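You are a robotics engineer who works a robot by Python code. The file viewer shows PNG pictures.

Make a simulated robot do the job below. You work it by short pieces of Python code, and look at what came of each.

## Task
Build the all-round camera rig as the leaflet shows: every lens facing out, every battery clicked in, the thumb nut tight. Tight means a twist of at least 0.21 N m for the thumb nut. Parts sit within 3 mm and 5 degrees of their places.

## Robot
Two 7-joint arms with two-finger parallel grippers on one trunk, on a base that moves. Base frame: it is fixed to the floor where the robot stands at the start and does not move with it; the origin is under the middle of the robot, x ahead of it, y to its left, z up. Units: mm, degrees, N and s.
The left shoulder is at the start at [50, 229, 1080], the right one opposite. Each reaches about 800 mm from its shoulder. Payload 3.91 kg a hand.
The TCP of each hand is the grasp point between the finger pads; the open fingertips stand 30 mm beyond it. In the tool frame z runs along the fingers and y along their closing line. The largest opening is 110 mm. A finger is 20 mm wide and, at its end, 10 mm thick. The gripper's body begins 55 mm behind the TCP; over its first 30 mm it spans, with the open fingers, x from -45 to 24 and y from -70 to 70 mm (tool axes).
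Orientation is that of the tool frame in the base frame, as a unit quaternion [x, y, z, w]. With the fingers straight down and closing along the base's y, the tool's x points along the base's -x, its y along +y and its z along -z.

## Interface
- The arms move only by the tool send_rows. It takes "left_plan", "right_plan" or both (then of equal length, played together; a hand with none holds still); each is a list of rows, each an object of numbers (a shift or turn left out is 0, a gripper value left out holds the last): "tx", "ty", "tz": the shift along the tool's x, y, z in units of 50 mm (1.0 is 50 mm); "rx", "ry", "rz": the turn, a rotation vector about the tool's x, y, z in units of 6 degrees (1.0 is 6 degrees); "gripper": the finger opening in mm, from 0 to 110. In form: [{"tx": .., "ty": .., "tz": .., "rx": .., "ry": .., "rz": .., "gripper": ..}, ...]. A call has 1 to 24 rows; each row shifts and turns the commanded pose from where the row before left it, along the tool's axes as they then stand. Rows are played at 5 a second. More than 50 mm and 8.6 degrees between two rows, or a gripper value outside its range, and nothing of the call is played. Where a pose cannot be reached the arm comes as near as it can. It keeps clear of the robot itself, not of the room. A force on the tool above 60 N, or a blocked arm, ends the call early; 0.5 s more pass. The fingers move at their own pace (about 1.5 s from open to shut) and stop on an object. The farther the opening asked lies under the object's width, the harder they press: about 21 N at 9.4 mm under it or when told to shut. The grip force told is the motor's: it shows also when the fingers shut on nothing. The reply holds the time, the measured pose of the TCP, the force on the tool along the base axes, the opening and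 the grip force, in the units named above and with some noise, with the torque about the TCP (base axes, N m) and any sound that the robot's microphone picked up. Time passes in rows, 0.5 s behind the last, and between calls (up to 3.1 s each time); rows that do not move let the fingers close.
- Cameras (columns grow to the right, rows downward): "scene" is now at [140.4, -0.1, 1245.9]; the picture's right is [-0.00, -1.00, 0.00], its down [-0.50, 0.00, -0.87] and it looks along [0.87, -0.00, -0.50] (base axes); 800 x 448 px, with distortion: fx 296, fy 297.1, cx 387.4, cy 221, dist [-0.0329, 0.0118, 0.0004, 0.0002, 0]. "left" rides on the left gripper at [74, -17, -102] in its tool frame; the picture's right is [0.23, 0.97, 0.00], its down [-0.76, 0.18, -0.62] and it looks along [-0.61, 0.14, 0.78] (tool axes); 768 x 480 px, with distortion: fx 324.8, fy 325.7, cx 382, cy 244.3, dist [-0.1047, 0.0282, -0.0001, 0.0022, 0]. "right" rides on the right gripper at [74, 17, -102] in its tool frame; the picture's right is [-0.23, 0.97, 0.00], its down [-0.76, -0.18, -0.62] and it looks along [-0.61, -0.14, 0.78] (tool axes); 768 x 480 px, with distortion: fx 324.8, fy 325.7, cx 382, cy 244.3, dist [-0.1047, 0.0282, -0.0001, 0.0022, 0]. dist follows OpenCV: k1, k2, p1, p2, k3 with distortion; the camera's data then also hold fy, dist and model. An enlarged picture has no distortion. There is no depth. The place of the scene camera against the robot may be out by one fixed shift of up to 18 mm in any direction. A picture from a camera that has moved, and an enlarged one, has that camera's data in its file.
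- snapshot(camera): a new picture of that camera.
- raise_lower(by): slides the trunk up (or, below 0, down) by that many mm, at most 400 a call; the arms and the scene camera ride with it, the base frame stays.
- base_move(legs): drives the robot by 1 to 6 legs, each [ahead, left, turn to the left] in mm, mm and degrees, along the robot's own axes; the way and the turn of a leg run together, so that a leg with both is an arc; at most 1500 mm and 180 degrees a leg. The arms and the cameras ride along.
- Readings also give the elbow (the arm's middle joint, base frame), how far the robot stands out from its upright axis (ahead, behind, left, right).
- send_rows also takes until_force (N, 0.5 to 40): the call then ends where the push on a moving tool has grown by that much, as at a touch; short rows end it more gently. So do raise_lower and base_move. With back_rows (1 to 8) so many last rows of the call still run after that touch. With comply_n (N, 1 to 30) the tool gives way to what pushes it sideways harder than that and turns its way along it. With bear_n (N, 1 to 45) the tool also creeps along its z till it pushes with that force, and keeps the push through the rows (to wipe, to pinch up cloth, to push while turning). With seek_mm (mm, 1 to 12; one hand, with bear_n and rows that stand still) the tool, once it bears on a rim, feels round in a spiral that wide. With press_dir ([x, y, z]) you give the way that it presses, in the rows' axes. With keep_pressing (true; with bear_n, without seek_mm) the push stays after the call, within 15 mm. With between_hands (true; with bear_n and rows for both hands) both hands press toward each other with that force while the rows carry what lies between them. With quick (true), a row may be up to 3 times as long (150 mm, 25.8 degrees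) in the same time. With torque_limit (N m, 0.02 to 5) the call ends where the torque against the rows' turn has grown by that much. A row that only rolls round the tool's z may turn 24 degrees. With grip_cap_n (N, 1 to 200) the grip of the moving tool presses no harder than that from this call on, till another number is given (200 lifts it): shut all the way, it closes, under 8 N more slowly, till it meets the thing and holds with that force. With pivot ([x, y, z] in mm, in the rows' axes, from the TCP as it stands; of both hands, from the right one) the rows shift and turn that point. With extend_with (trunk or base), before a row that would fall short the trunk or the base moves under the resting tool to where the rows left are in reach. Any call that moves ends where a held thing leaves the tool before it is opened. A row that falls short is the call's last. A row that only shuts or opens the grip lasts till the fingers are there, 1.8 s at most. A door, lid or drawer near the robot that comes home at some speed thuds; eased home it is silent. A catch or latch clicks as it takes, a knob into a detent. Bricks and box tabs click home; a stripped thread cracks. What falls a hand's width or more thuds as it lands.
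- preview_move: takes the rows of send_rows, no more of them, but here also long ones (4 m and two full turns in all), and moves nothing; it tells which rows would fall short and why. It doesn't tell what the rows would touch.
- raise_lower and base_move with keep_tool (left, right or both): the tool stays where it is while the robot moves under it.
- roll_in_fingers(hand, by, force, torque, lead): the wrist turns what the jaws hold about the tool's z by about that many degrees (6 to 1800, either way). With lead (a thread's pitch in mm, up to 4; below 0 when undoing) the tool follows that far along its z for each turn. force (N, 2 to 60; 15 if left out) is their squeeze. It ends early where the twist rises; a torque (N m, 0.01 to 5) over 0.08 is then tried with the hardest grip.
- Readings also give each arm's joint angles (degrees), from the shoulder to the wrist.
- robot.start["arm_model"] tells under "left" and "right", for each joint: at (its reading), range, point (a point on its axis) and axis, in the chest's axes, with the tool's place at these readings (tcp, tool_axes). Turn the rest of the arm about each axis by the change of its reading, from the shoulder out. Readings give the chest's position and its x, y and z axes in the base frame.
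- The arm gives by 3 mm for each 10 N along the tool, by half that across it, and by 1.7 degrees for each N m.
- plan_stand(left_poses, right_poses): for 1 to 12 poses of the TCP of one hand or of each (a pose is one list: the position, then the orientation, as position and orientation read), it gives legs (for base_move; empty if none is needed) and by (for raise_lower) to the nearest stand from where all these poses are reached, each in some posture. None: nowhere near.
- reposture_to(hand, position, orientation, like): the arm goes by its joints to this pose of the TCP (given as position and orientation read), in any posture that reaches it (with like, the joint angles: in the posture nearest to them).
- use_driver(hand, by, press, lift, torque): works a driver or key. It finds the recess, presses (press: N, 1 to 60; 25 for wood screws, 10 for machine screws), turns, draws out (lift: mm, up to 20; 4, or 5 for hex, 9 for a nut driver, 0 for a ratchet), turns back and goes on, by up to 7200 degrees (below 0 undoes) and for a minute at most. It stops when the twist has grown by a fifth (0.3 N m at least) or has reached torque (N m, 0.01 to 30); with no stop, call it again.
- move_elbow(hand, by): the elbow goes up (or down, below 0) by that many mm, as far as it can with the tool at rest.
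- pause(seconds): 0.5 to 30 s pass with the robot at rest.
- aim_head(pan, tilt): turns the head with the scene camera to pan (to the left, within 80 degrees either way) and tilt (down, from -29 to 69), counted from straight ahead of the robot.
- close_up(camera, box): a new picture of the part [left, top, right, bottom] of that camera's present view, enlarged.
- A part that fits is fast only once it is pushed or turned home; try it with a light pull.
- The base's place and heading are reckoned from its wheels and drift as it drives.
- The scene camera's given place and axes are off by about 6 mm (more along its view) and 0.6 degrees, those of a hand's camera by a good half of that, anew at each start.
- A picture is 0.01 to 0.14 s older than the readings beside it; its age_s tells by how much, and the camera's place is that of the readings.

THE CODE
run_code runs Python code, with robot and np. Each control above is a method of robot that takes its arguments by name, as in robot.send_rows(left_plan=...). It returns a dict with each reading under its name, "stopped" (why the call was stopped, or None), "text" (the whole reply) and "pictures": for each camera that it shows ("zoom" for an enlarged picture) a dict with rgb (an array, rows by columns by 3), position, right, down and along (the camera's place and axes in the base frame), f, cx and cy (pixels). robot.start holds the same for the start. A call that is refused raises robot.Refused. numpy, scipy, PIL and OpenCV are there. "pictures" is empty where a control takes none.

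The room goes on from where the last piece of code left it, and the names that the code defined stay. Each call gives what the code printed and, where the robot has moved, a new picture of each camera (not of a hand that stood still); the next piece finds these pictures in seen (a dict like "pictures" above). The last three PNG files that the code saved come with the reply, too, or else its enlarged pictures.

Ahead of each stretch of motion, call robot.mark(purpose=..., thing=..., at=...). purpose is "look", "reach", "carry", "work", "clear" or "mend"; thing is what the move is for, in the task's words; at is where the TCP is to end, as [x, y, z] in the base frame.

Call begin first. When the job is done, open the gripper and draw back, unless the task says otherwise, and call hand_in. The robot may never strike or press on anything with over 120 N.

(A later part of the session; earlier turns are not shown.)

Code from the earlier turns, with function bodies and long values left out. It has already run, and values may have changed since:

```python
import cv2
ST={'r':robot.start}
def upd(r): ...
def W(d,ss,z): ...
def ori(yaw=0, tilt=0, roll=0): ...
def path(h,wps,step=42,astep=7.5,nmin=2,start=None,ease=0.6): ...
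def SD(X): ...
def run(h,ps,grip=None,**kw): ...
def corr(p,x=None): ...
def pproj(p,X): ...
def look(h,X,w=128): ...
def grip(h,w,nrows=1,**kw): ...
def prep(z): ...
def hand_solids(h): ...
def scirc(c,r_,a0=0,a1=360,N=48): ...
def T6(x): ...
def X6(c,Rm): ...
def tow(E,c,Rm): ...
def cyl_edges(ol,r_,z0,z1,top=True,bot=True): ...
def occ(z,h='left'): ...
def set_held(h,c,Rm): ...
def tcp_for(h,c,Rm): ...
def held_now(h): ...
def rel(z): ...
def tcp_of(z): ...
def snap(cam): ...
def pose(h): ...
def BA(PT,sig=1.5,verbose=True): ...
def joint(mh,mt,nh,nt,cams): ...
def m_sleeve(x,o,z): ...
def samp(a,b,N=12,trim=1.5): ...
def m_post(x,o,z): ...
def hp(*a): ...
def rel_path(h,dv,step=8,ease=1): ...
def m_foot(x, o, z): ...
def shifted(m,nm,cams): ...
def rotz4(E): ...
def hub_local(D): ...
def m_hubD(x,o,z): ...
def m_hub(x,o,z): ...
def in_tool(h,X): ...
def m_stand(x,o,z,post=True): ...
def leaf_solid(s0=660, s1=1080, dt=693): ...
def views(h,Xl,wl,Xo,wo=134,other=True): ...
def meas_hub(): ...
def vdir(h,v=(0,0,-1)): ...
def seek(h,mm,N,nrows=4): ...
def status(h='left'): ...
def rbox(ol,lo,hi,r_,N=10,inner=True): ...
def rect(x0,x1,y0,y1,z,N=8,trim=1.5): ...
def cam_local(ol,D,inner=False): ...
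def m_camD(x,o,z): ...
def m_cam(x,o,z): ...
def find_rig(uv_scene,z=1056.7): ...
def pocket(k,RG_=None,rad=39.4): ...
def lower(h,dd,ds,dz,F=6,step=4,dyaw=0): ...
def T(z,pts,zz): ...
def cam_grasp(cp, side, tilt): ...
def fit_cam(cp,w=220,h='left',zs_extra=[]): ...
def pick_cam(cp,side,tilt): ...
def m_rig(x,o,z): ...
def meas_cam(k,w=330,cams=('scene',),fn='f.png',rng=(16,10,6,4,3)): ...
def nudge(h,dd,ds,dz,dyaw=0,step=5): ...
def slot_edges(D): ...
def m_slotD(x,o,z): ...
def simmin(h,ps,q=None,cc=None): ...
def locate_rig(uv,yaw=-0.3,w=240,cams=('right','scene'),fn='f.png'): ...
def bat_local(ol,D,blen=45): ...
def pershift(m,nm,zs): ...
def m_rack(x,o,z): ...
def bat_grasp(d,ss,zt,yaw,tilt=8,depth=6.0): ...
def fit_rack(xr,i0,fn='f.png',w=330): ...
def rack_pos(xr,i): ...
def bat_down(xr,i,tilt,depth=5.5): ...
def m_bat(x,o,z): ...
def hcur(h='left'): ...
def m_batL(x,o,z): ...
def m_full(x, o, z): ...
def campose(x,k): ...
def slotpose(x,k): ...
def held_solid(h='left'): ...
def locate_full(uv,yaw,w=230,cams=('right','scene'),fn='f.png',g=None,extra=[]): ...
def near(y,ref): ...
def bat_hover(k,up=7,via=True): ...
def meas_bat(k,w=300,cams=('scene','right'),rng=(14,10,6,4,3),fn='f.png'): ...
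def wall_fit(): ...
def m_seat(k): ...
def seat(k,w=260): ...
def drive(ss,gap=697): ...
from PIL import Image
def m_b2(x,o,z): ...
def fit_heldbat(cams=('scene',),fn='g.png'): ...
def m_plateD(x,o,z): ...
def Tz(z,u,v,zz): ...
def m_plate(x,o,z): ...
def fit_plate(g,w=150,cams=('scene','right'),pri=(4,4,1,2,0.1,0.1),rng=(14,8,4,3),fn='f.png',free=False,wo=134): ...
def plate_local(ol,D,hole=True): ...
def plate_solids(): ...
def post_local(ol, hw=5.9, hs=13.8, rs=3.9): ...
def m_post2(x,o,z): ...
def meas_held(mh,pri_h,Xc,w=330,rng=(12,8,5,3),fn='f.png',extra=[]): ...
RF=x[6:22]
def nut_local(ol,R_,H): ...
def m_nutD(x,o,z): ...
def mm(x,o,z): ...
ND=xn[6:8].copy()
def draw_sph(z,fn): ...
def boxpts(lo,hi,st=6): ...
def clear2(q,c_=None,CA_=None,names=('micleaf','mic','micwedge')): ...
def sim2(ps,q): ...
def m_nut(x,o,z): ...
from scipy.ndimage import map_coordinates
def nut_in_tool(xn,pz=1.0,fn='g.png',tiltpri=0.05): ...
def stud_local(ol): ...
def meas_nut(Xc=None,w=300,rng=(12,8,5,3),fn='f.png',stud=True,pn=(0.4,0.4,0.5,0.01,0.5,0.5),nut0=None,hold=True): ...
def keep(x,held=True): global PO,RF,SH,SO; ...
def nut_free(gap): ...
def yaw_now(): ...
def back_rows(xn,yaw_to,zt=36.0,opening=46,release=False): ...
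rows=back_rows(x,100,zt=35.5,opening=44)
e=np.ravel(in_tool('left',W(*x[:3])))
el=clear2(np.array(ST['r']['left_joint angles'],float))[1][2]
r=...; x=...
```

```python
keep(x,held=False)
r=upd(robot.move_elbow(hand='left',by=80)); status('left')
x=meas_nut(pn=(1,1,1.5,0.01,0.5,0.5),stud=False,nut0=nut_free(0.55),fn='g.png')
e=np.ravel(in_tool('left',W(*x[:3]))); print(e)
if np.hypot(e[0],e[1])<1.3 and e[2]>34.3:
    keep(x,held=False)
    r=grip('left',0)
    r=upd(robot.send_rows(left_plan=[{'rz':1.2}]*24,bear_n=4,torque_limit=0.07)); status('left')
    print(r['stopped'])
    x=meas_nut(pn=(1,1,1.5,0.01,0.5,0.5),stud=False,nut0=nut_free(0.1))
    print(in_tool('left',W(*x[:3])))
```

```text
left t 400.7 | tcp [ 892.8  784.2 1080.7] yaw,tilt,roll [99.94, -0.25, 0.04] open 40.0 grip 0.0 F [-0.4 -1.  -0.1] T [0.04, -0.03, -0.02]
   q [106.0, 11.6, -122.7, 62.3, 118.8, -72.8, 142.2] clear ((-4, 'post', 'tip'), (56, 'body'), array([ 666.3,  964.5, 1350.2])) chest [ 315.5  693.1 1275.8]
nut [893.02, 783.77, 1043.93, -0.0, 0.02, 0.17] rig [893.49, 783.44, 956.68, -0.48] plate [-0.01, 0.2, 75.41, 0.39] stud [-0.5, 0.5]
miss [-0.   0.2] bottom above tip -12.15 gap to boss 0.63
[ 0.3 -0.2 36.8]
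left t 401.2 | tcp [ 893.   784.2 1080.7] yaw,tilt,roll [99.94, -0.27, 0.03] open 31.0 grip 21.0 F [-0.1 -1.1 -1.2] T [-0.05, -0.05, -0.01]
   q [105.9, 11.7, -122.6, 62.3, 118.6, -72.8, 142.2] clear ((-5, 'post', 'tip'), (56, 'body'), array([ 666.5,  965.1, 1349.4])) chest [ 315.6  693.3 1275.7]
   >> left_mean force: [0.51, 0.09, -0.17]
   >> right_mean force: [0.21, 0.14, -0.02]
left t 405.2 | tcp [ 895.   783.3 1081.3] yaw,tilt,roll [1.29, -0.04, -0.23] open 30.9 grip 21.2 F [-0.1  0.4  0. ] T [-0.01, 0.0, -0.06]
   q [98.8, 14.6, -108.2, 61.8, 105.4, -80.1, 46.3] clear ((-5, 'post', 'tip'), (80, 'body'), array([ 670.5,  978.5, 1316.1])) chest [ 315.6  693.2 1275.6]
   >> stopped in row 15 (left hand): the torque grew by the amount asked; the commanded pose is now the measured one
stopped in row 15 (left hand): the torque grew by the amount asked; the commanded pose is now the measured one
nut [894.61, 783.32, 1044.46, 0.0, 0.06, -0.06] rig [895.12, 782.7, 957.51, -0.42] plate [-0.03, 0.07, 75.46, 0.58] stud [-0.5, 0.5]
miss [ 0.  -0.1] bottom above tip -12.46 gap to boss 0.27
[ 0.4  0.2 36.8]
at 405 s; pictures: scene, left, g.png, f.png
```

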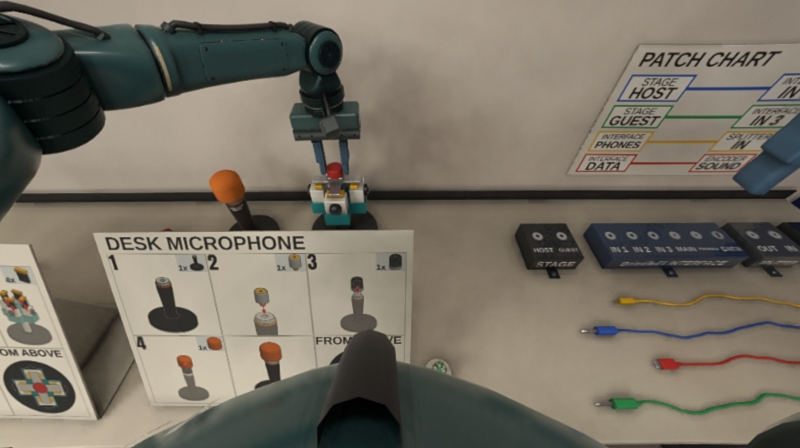

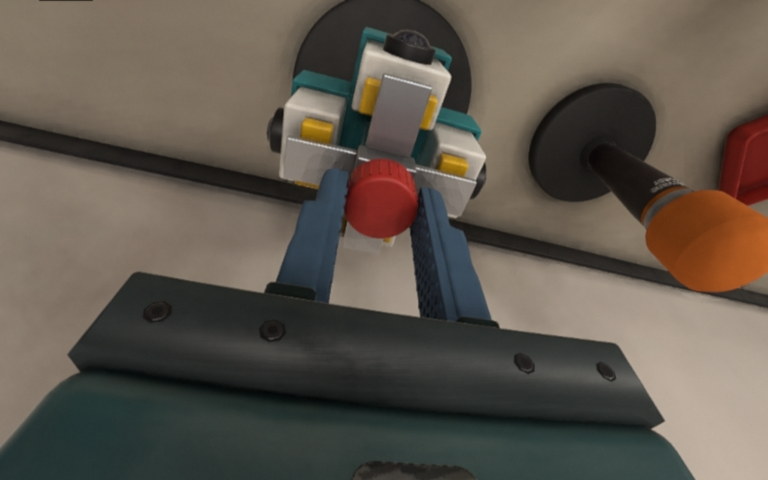

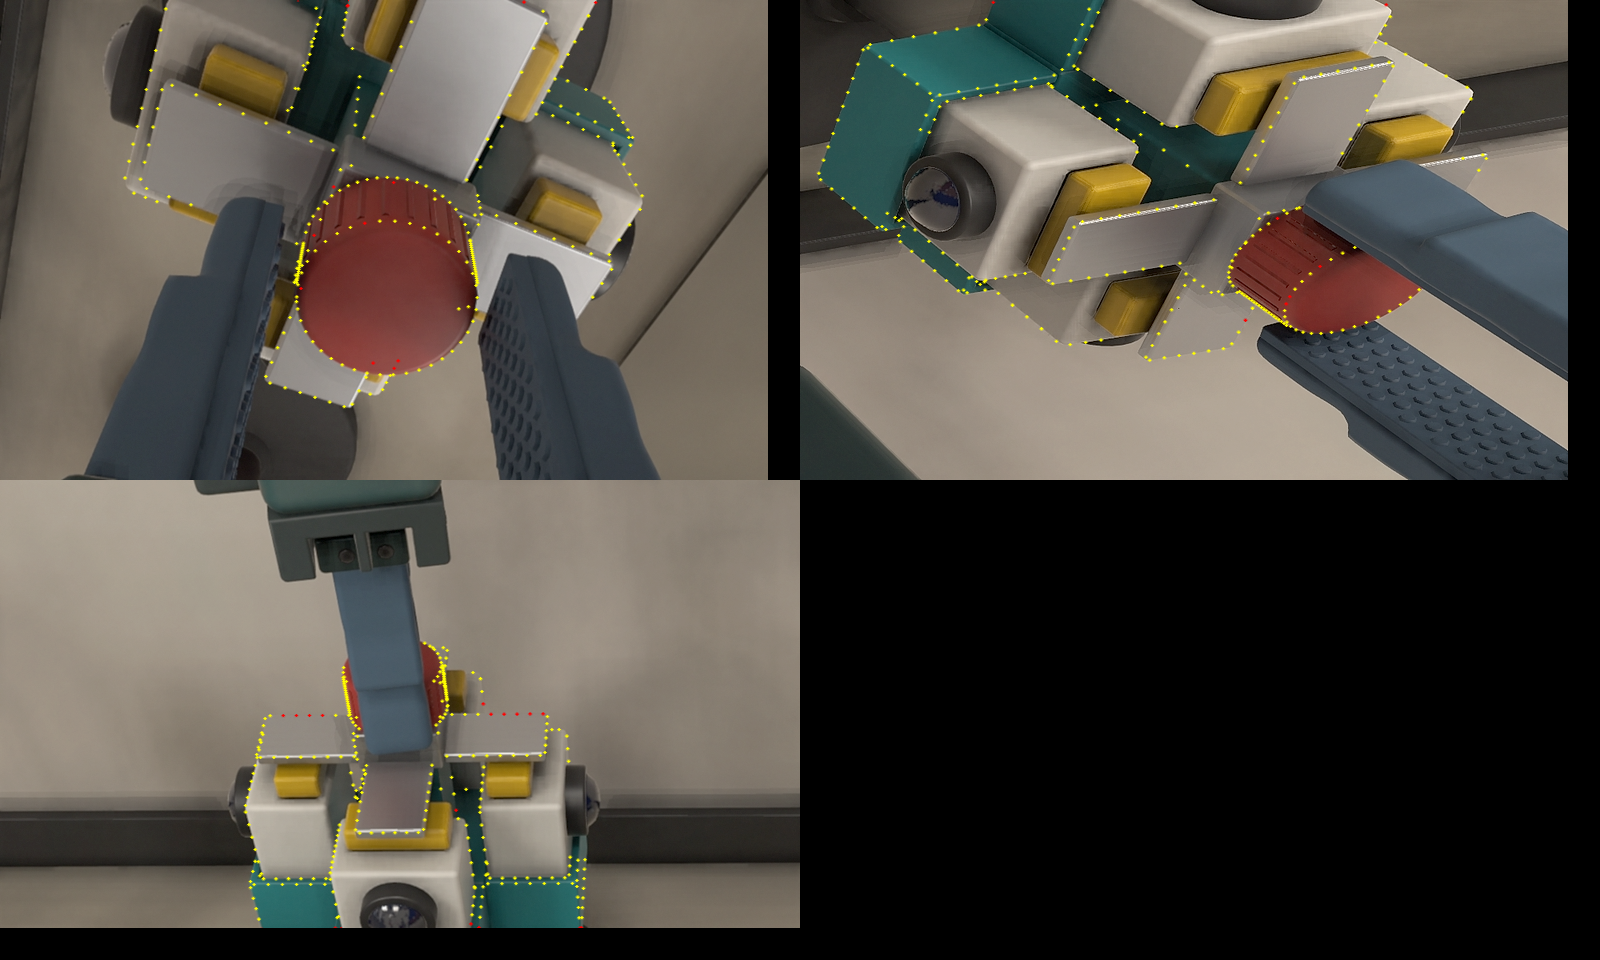

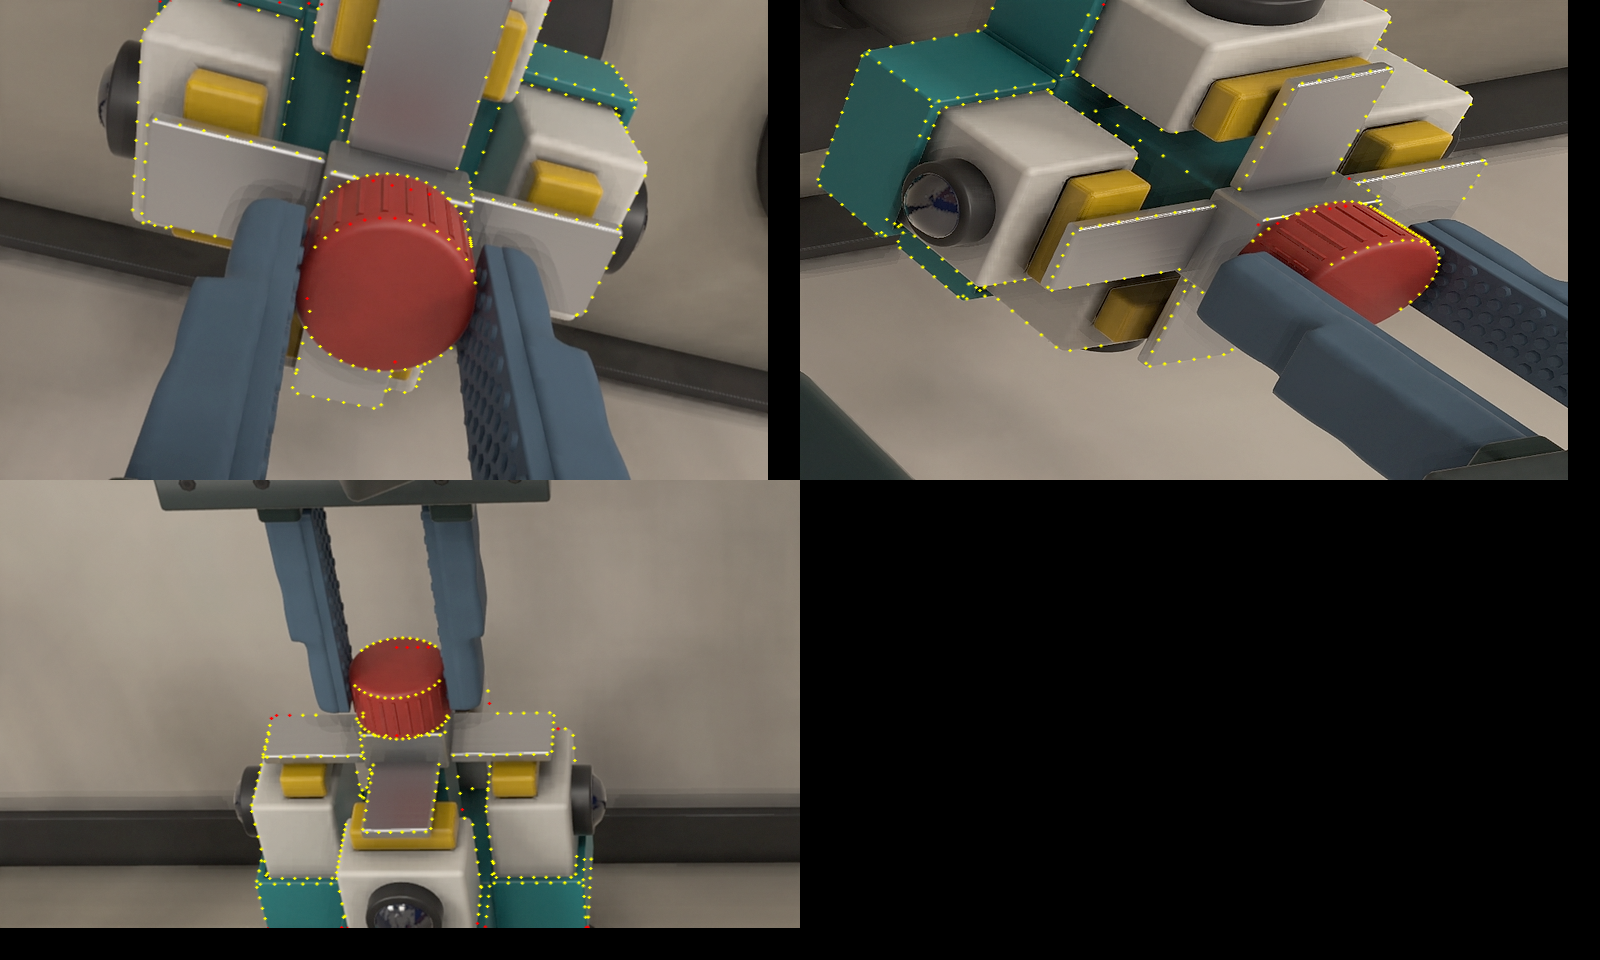

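```python
keep(x,held=False)
r=upd(robot.send_rows(left_plan=[{'rz':0.0}]*2+[{'rz':0.35}]*14,bear_n=12,torque_limit=0.27)); status('left')
print(r['stopped'])
x=meas_nut(pn=(1,1,1.5,0.01,0.5,0.5),stud=False,nut0=nut_free(0.1),rng=(16,12,8,5,3))
print(in_tool('left',W(*x[:3])))
```

```text
left t 411.1 | tcp [ 895.1  782.6 1078.5] yaw,tilt,roll [-27.35, 0.39, -0.08] open 31.3 grip 20.7 F [-1.4 -0.8 10.6] T [0.02, 0.01, 0.11]
   q [96.8, 15.1, -104.9, 61.7, 102.3, -81.3, 17.9] clear ((-7, 'post', 'tip'), (58, 'body'), array([ 670.2,  981.6, 1307.4])) chest [ 314.6  694.  1275.9]
None
nut [894.73, 782.86, 1044.63, -0.0, 0.09, -0.1] rig [895.24, 782.37, 957.59, -0.59] plate [-0.07, 0.07, 75.5, 0.27] stud [-0.5, 0.5]
miss [0. 0.] bottom above tip -12.36 gap to boss 0.32
[ 0.7  0.2 33.9]
at 411 s; pictures: scene, left, f.png
```

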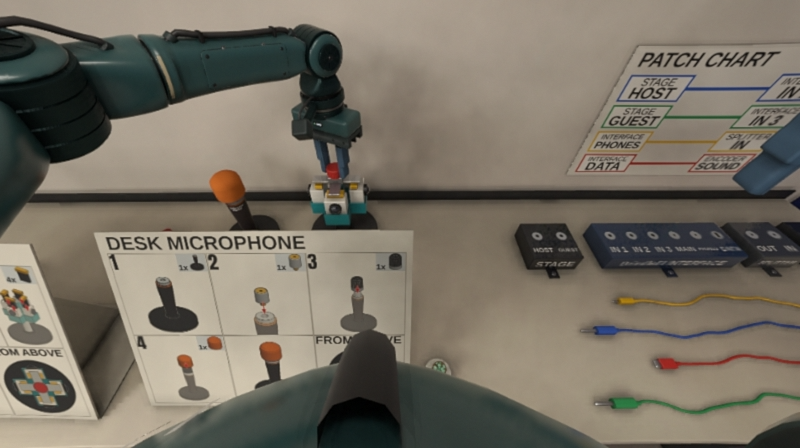

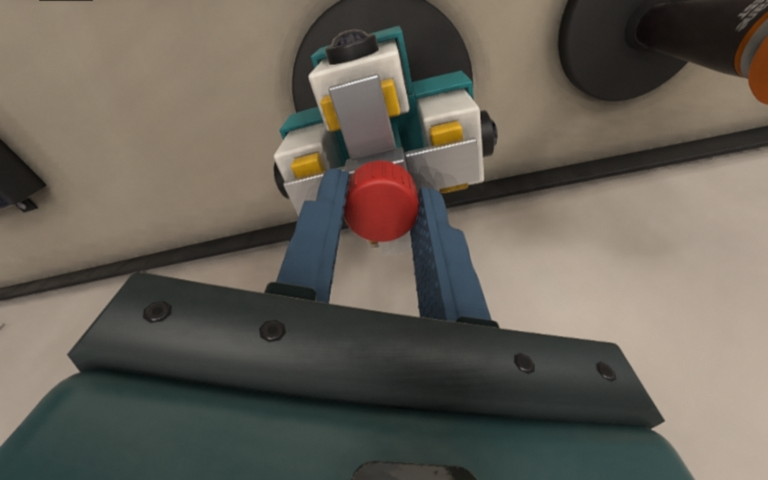

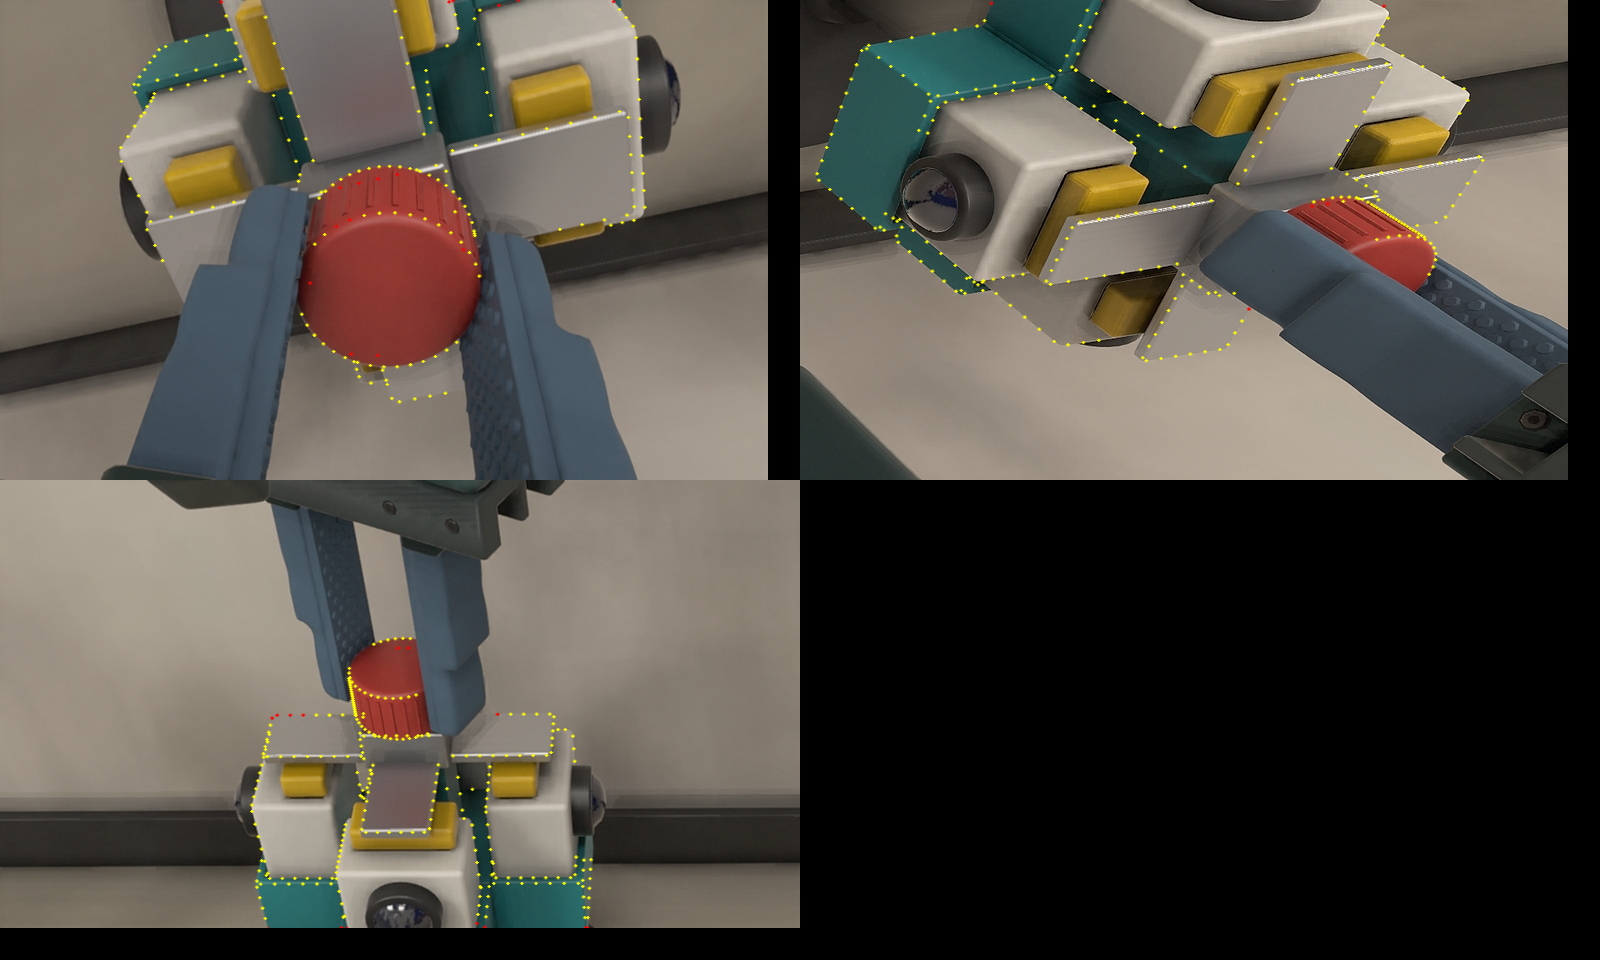

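```python
keep(x,held=False)
def ribs(x,cam='scene'):
    j={'right':1,'scene':2}[cam]; sh=x[19+3*j:22+3*j]
    c=W(*(x[:3]+sh)); z=look(cam,c+W(0,0,8),134 if cam=='scene' else 128); zc=corr(z)
    o=SD(zc['position']-c)[0]; a0=np.degrees(np.arctan2(o[1],o[0]))
    an=np.radians(a0+np.arange(-70,70,0.5)); out=[]
    for h_ in np.arange(2,15,0.5):
        P=c+np.array([W(ND[0]*np.cos(a),ND[0]*np.sin(a),h_) for a in an])
        uv=pproj(zc,P); uv=np.array(uv[0] if isinstance(uv,tuple) else uv)
        out.append(np.stack([map_coordinates(z['rgb'][...,k_].astype(float),[uv[:,1],uv[:,0]],order=1) for k_ in range(3)],1))
    return np.array(out)[::-1]
RB=[ribs(x)]
r=upd(robot.send_rows(left_plan=[{'tz':-4.5/50},{'tz':-0.5/50,'gripper':39},{'tz':-0.5/50},{}])); status('left')
x=meas_nut(pn=(1,1,1.5,0.01,0.5,0.5),stud=False,nut0=nut_free(0.2))
e=np.ravel(in_tool('left',W(*x[:3]))); print(e)
RB.append(ribs(x))
Image.fromarray(cv2.resize(np.clip(np.vstack(RB)*1.6,0,255).astype(np.uint8),None,fx=4,fy=4,interpolation=cv2.INTER_CUBIC)).save('a.png')
```

```text
left t 412.1 | tcp [ 896.1  783.3 1077.7] yaw,tilt,roll [-28.07, 0.21, -0.27] open 39.1 grip 0.1 F [-0.6  0.3  0.6] T [-0.02, 0.0, 0.0]
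   q [96.7, 15.2, -104.8, 61.8, 102.2, -81.5, 17.3] clear ((-9, 'post', 'tip'), (56, 'body'), array([ 672.3,  982.8, 1306.7])) chest [ 316.7  694.7 1276.2]
nut [895.56, 782.64, 1044.87, 0.0, 0.02, 0.05] rig [895.95, 781.95, 957.93, -0.62] plate [0.02, 0.17, 75.45, 0.29] stud [-0.5, 0.5]
miss [-0.1 -0.2] bottom above tip -12.46 gap to boss 0.28
[ 0.2 -0.7 32.8]
at 412 s; pictures: scene, left, f.png, a.png
```

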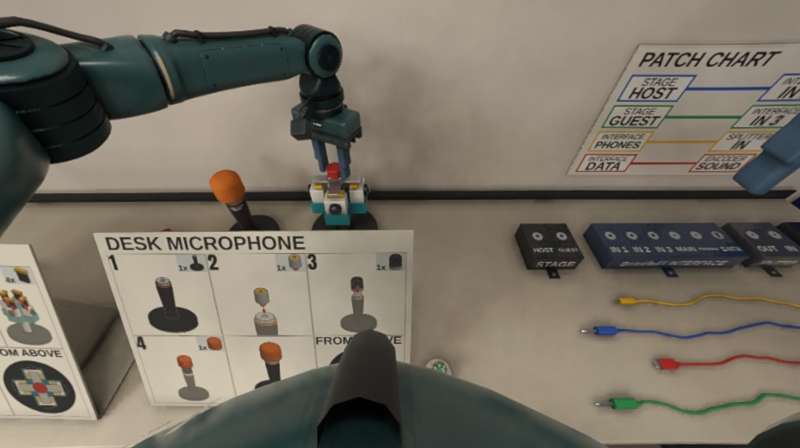

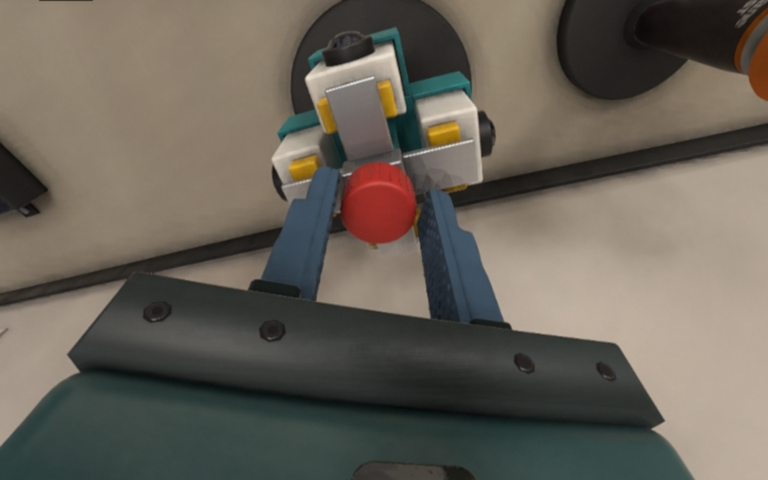

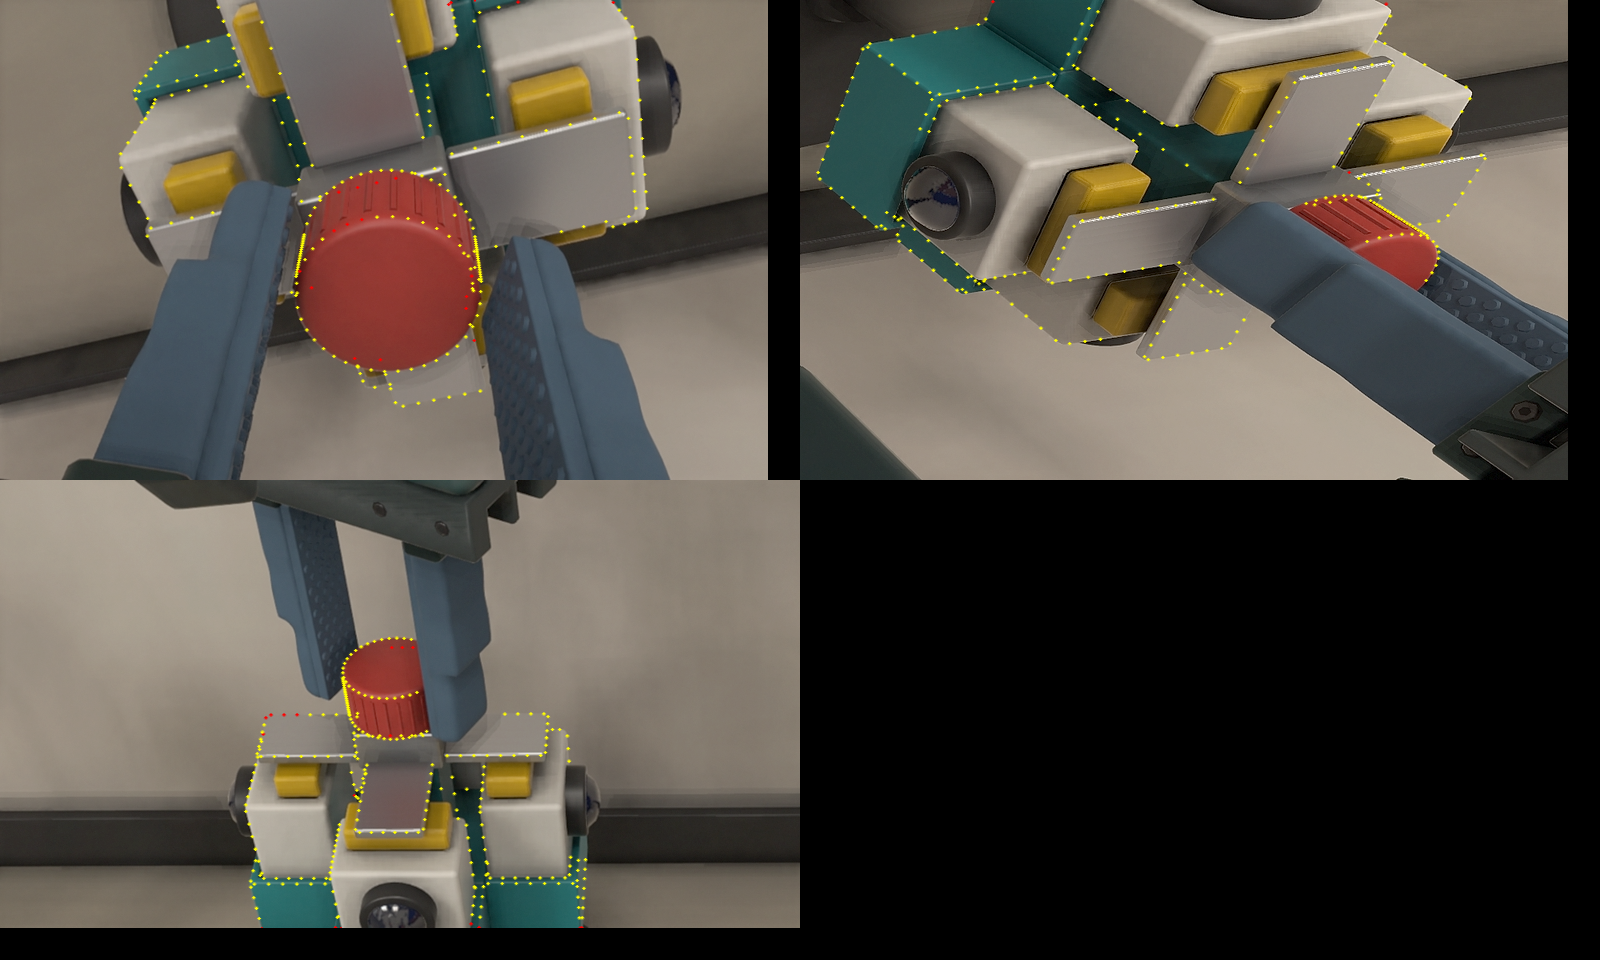

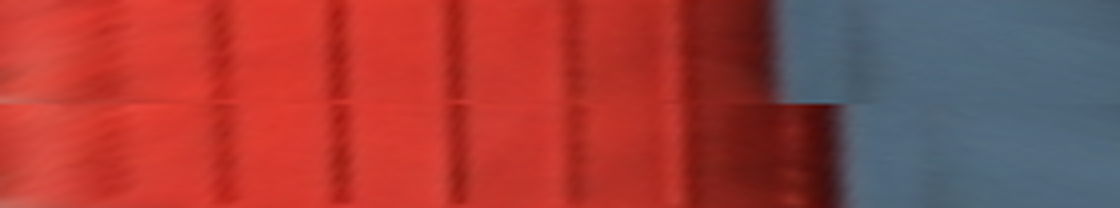

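```python
keep(x,held=False)
def tq(N=12):
    v=[]
    for _ in range(N):
        r_=robot.snapshot(camera='left')
        if 'left_ft_torque' not in r_: return None
        v.append(np.r_[r_['left_ft_torque'],r_['left_wrist_force']])
    v=np.array(v); return np.round(v.mean(0),3).tolist(),np.round(v.std(0),3).tolist()
r=upd(robot.send_rows(left_plan=[{'tz':-2.8/50,'ty':-0.5/50,'gripper':36}])); status('left')
r=grip('left',0)
print('base',tq())
r=upd(robot.send_rows(left_plan=[{'rz':2.5/6}]*12,torque_limit=0.27)); status('left')
print(r['stopped'],tq())
x=meas_nut(pn=(1,1,1.5,0.01,0.5,0.5),stud=False,nut0=nut_free(0.2),rng=(16,12,8,5,3))
e=np.ravel(in_tool('left',W(*x[:3]))); print(e)
RB.append(ribs(x))
Image.fromarray(cv2.resize(np.clip(np.vstack(RB)*1.6,0,255).astype(np.uint8),None,fx=4,fy=4,interpolation=cv2.INTER_CUBIC)).save('a.png')
```

```text
left t 412.8 | tcp [ 895.6  782.2 1079.4] yaw,tilt,roll [-28.13, 0.16, -0.26] open 36.0 grip 0.1 F [0.4 0.3 0.9] T [0.03, -0.01, -0.02]
   q [96.9, 15.1, -104.7, 61.7, 102.2, -81.8, 17.4] clear ((-7, 'post', 'tip'), (56, 'body'), array([ 672.3,  982.2, 1307.8])) chest [ 316.7  694.7 1276.2]
left t 413.4 | tcp [ 895.7  782.5 1079.4] yaw,tilt,roll [-28.12, 0.16, -0.2] open 31.2 grip 20.9 F [-0.2  1.4 -1. ] T [0.05, -0.01, 0.03]
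   q [96.9, 15.1, -104.7, 61.7, 102.2, -81.8, 17.4] clear ((-7, 'post', 'tip'), (56, 'body'), array([ 672.4,  982.4, 1307.7])) chest [ 316.8  694.8 1276.2]
   >> left_mean force: [0.71, 0.1, 0.0]
   >> right_mean force: [0.08, -0.15, 0.02]
base None
left t 415.9 | tcp [ 895.9  782.3 1080.1] yaw,tilt,roll [-38.98, 0.22, -0.11] open 30.6 grip 21.3 F [-0.2  0.5 -0.6] T [0.0, -0.02, -0.23]
   q [96.3, 15.2, -103.5, 61.7, 101.1, -82.4, 6.7] clear ((-7, 'post', 'tip'), (50, 'body'), array([ 672.5,  982.7, 1305. ])) chest [ 316.7  694.7 1276.2]
   >> stopped in row 5 (left hand): the torque grew by the amount asked; the commanded pose is now the measured one
stopped in row 5 (left hand): the torque grew by the amount asked; the commanded pose is now the measured one None
nut [895.32, 782.85, 1044.68, -0.0, 0.14, -0.01] rig [895.59, 782.3, 957.91, -0.61] plate [0.04, 0.21, 75.39, 0.2] stud [-0.5, 0.5]
miss [-0.2 -0.1] bottom above tip -12.63 gap to boss 0.16
[ 1.   0.1 35.4]
at 416 s; pictures: scene, left, f.png, a.png
```

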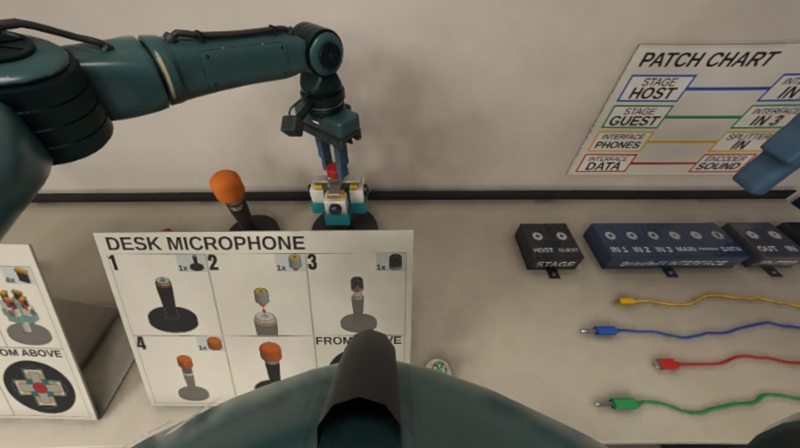

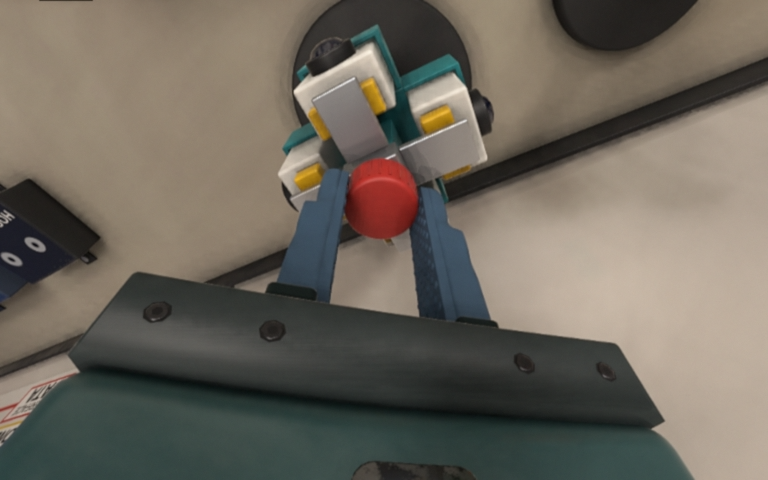

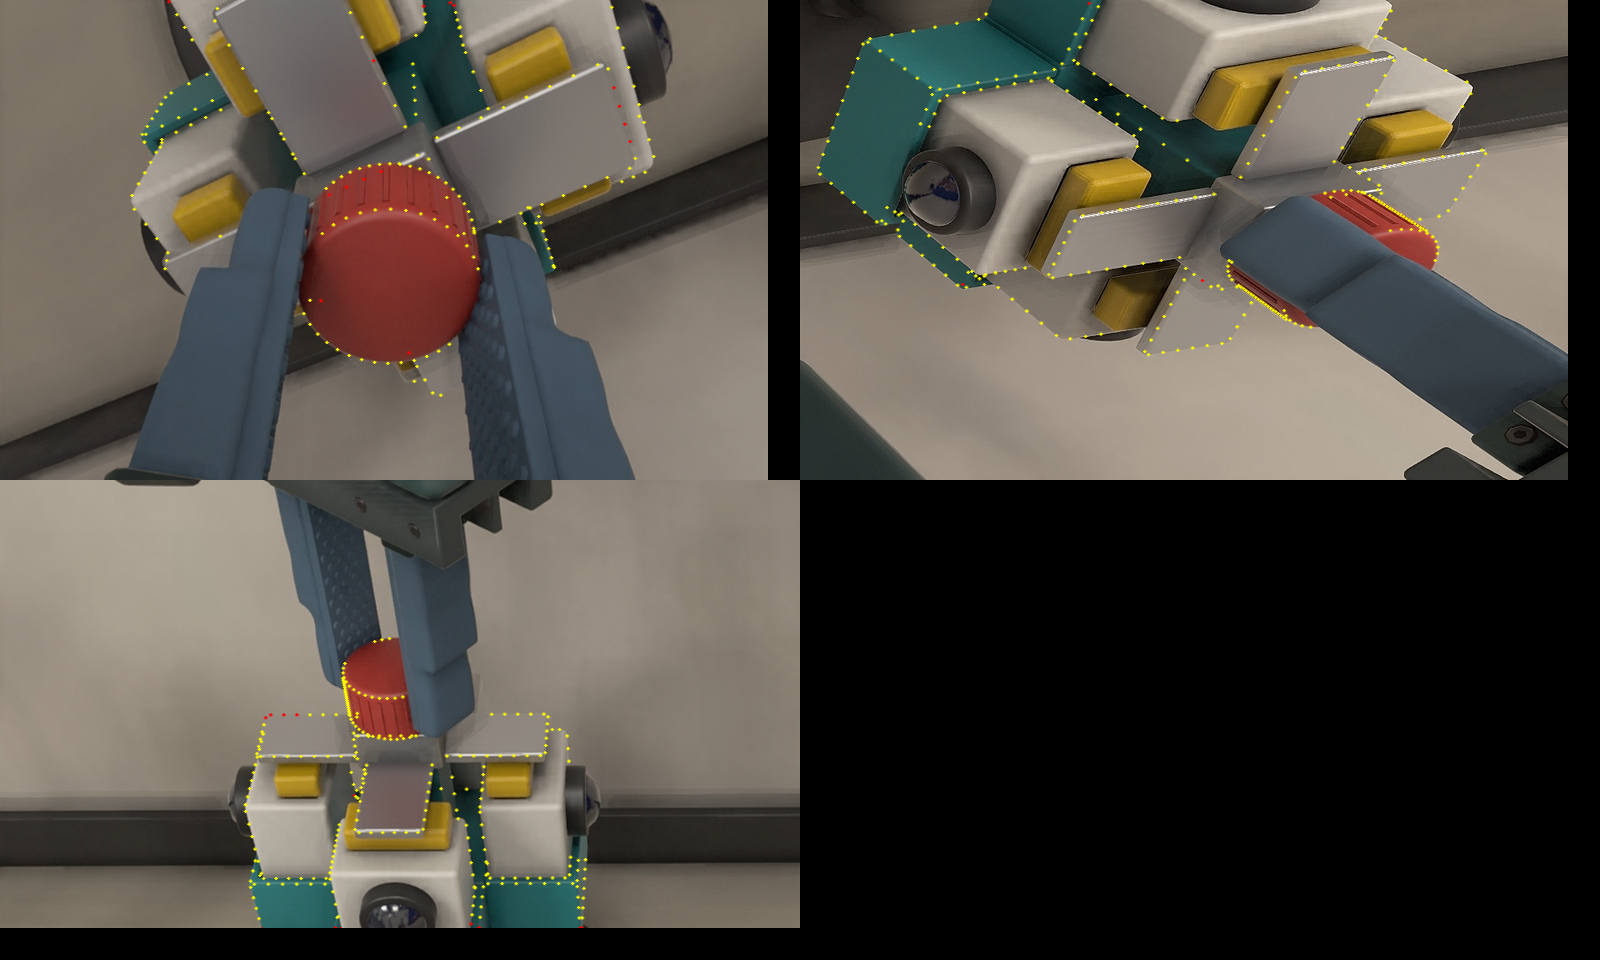

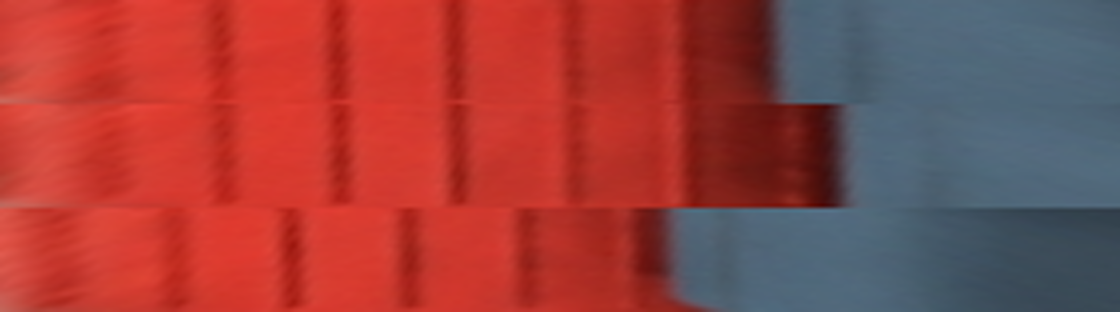

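```python
keep(x,held=False)
r=upd(robot.send_rows(left_plan=[{'rz':1.0/6}]*9,torque_limit=0.62)); status('left')
print(r['stopped'])
x=meas_nut(pn=(1,1,1.5,0.01,0.5,0.5),stud=False,nut0=nut_free(0.2),rng=(16,12,8,5,3))
e=np.ravel(in_tool('left',W(*x[:3]))); print(e)
RB.append(ribs(x))
Image.fromarray(cv2.resize(np.clip(np.vstack(RB)*1.6,0,255).astype(np.uint8),None,fx=4,fy=4,interpolation=cv2.INTER_CUBIC)).save('a.png')
```

```text
left t 418.8 | tcp [ 896.   780.7 1079.1] yaw,tilt,roll [-46.69, 0.17, -0.18] open 30.6 grip 20.9 F [-0.3 -2.7 -0.4] T [-0.06, -0.01, 0.41]
   q [95.9, 15.2, -102.7, 61.6, 100.5, -82.9, -1.0] clear ((-6, 'post', 'tip'), (47, 'body'), array([ 672.7,  982.2, 1303.2])) chest [ 316.7  694.3 1276.2]
None
nut [895.19, 781.53, 1043.79, -0.0, 0.18, 0.01] rig [895.43, 780.95, 957.1, -0.69] plate [0.06, 0.19, 75.33, 0.22] stud [-0.5, 0.5]
miss [-0.3 -0.1] bottom above tip -12.71 gap to boss 0.15
[ 1.3  0.1 35.3]
at 419 s; pictures: scene, left, f.png, a.png
```

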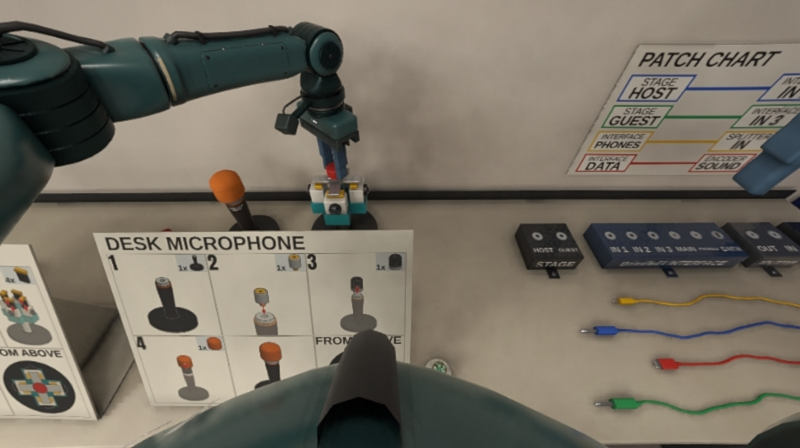

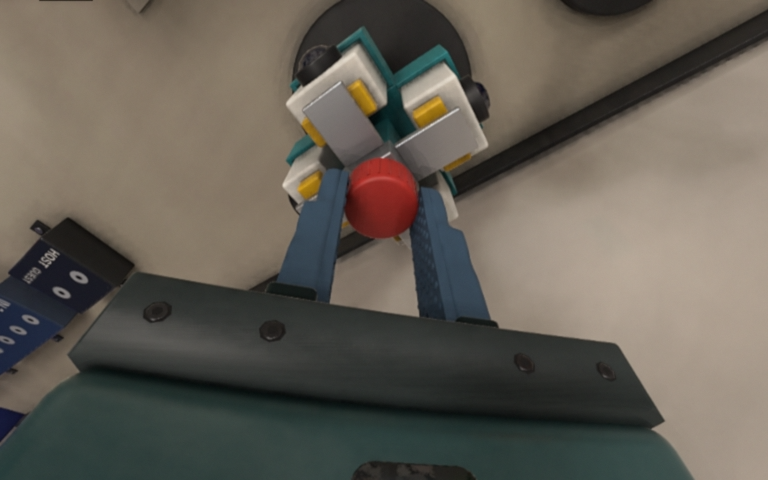

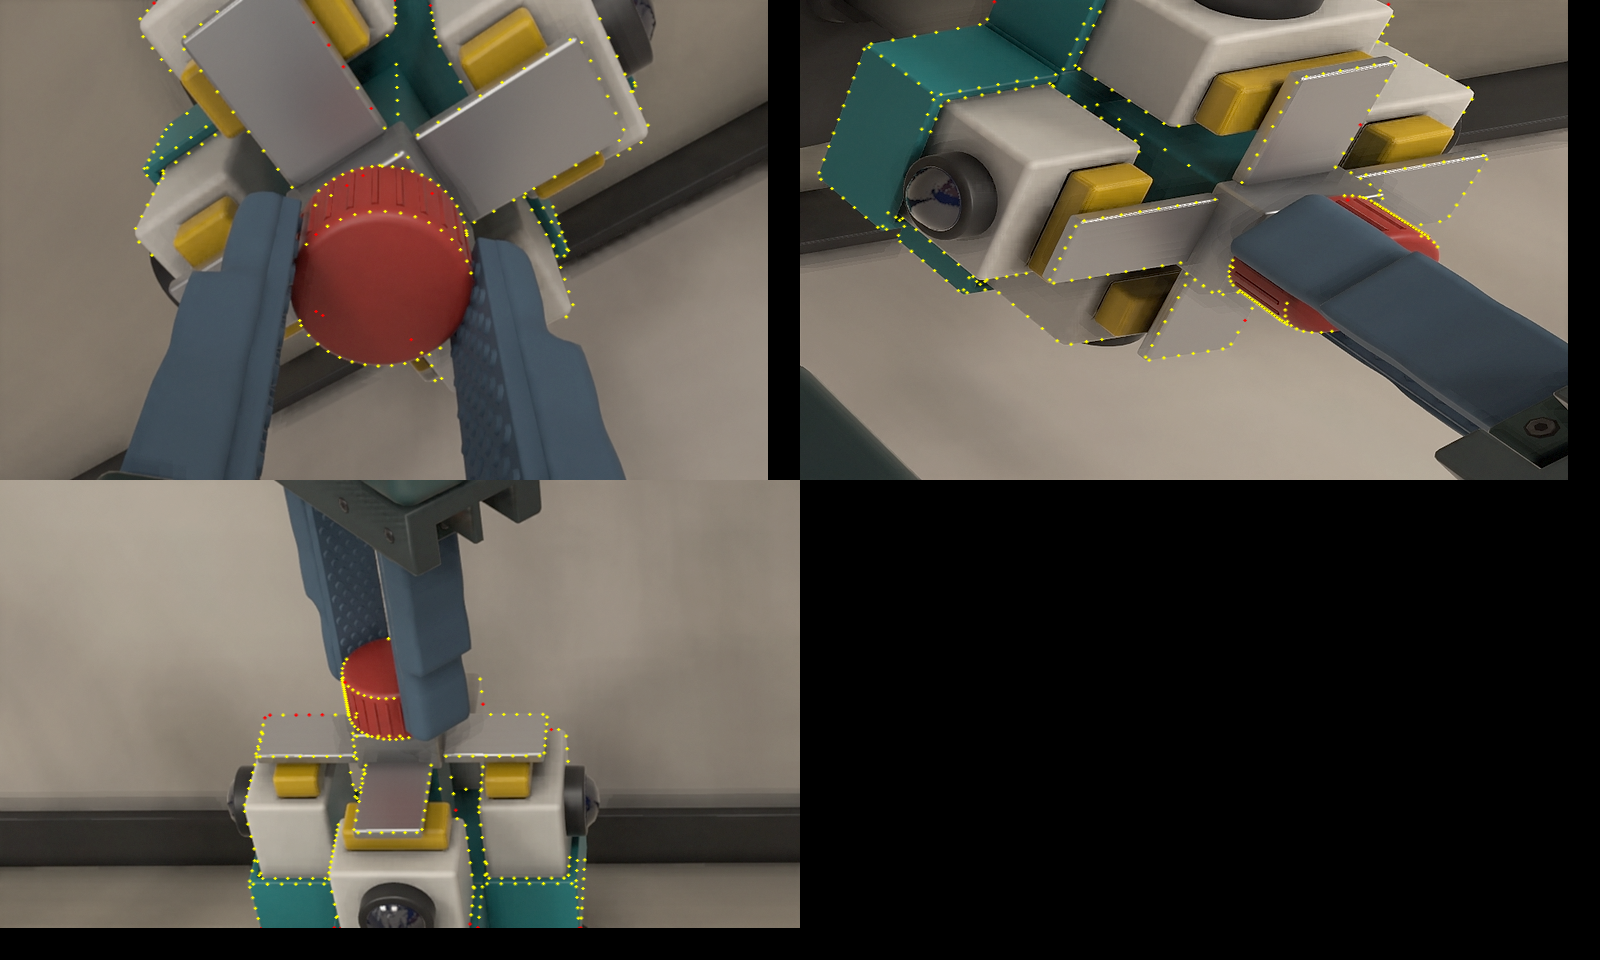

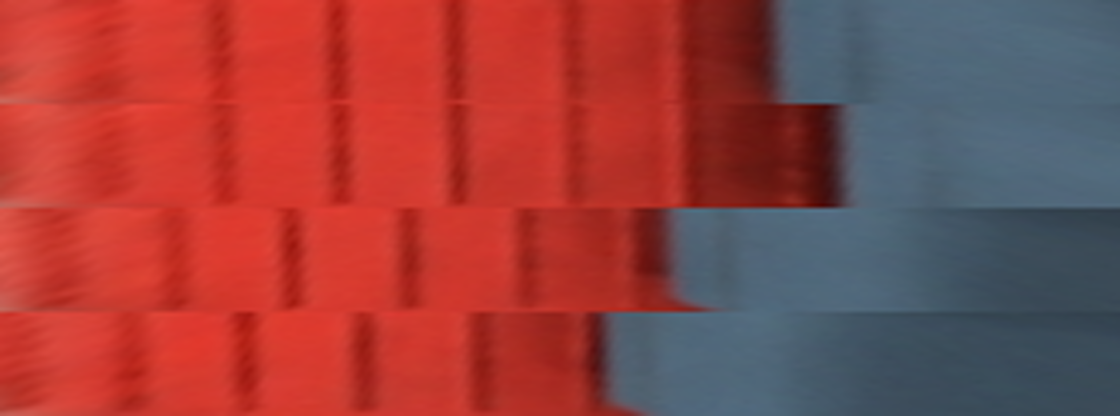

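```python
keep(x,held=False)
p0,Q0=pose('left')
End=W(790,850,1230)
robot.mark(purpose='clear',thing='thumb nut',at=End.tolist())
r=grip('left',48)
p0,Q0=pose('left')
ps=path('left',[(p0+W(0,0,45),Q0),(W(860,805,1185),ori(-30,0,0)),(End,ori(-15,0,0))])
q=np.array(ST['r']['left_joint angles'],float); sim2(ps,q)
r=run('left',ps,grip=[48]+[80]*(len(ps)-1))
x=meas_nut(pn=(1,1,1.5,0.01,0.5,0.5),stud=False,nut0=nut_free(0.2),w=220)
RB.append(ribs(x))
im=np.zeros((960,1600,3),np.uint8)
im[:448,:800]=look('scene',W(RF[0],RF[1],985),200)['rgb']; im[:480,800:1568]=look('right',W(RF[0],RF[1],965),200)['rgb']; im[480:,:768]=look('left',W(RF[0],RF[1],990),220)['rgb']
rb=cv2.resize(np.clip(np.vstack(RB[-2:])*1.6,0,255).astype(np.uint8),(800,208),interpolation=cv2.INTER_CUBIC); im[500:708,800:]=rb
Image.fromarray(im).save('a.png')
```

```text
left t 419.4 | tcp [ 894.2  782.3 1080.8] yaw,tilt,roll [-47.41, 0.09, -0.18] open 47.6 grip 0.1 F [-0.   0.5  0.1] T [0.0, -0.02, 0.01]
   q [95.8, 15.2, -102.6, 61.5, 100.4, -82.9, -1.9] clear ((-7, 'post', 'tip'), (47, 'body'), array([ 672.7,  982.6, 1302.7])) chest [ 316.7  694.6 1276.2]
   >> left_mean force: [-0.42, -0.42, -0.22]
   >> right_mean force: [-0.01, 0.3, 0.09]
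[ 894.  782. 1111.] e 0.0 {'micleaf': (145, 'upper'), 'mic': (172, 'body'), 'micwedge': (229, 'upper'), 'rig': (17, 'tip'), 'wall': (47, 'body')} elb 1318.0 [  99   15 -101   62  102  -86   -2]
[ 890.  785. 1147.] e 0.0 {'micleaf': (162, 'cam'), 'mic': (188, 'tip'), 'micwedge': (242, 'upper'), 'rig': (53, 'tip'), 'wall': (53, 'body')} elb 1336.0 [ 102   16 -100   63  104  -89    4]
[ 870.  798. 1174.] e 0.0 {'micleaf': (167, 'cam'), 'mic': (189, 'tip'), 'micwedge': (254, 'upper'), 'rig': (83, 'tip'), 'wall': (76, 'body')} elb 1353.0 [ 106   20 -100   69  105  -91   15]
[ 846.  814. 1198.] e 0.0 {'micleaf': (155, 'tip'), 'mic': (193, 'tip'), 'micwedge': (248, 'tip'), 'rig': (116, 'tip'), 'wall': (106, 'body')} elb 1368.0 [ 109   25 -100   77  107  -93   25]
[ 810.  837. 1220.] e 0.0 {'micleaf': (133, 'tip'), 'mic': (200, 'tip'), 'micwedge': (234, 'tip'), 'rig': (157, 'tip'), 'wall': (147, 'body')} elb 1380.0 [113  32 -99  87 109 -94  36]
[ 790.  850. 1230.] e 0.0 {'micleaf': (122, 'tip'), 'mic': (206, 'tip'), 'micwedge': (227, 'tip'), 'rig': (177, 'tip'), 'wall': (170, 'body')} elb 1385.0 [115  36 -99  92 110 -95  41]
left t 421.1 | tcp [ 790.3  850.7 1229.6] yaw,tilt,roll [-15.28, 0.24, 0.1] open 79.7 grip 0.1 F [ 0.5  0.2 -0.8] T [0.01, -0.02, 0.02]
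   q [115.3, 36.4, -98.9, 92.8, 110.3, -95.2, 41.0] clear ((123, 'micleaf', 'tip'), (171, 'body'), array([ 608.2, 1088.7, 1385.3])) chest [ 316.8  694.5 1276.4]
nut [894.77, 782.48, 1043.89, -0.0, 0.02, 0.05] rig [895.21, 782.15, 957.0, -0.67] plate [0.05, 0.17, 75.39, 0.2] stud [-0.5, 0.5]
miss [-0.1  0.2] bottom above tip -12.52 gap to boss 0.28
at 421 s; pictures: scene, left, f.png, a.png
```

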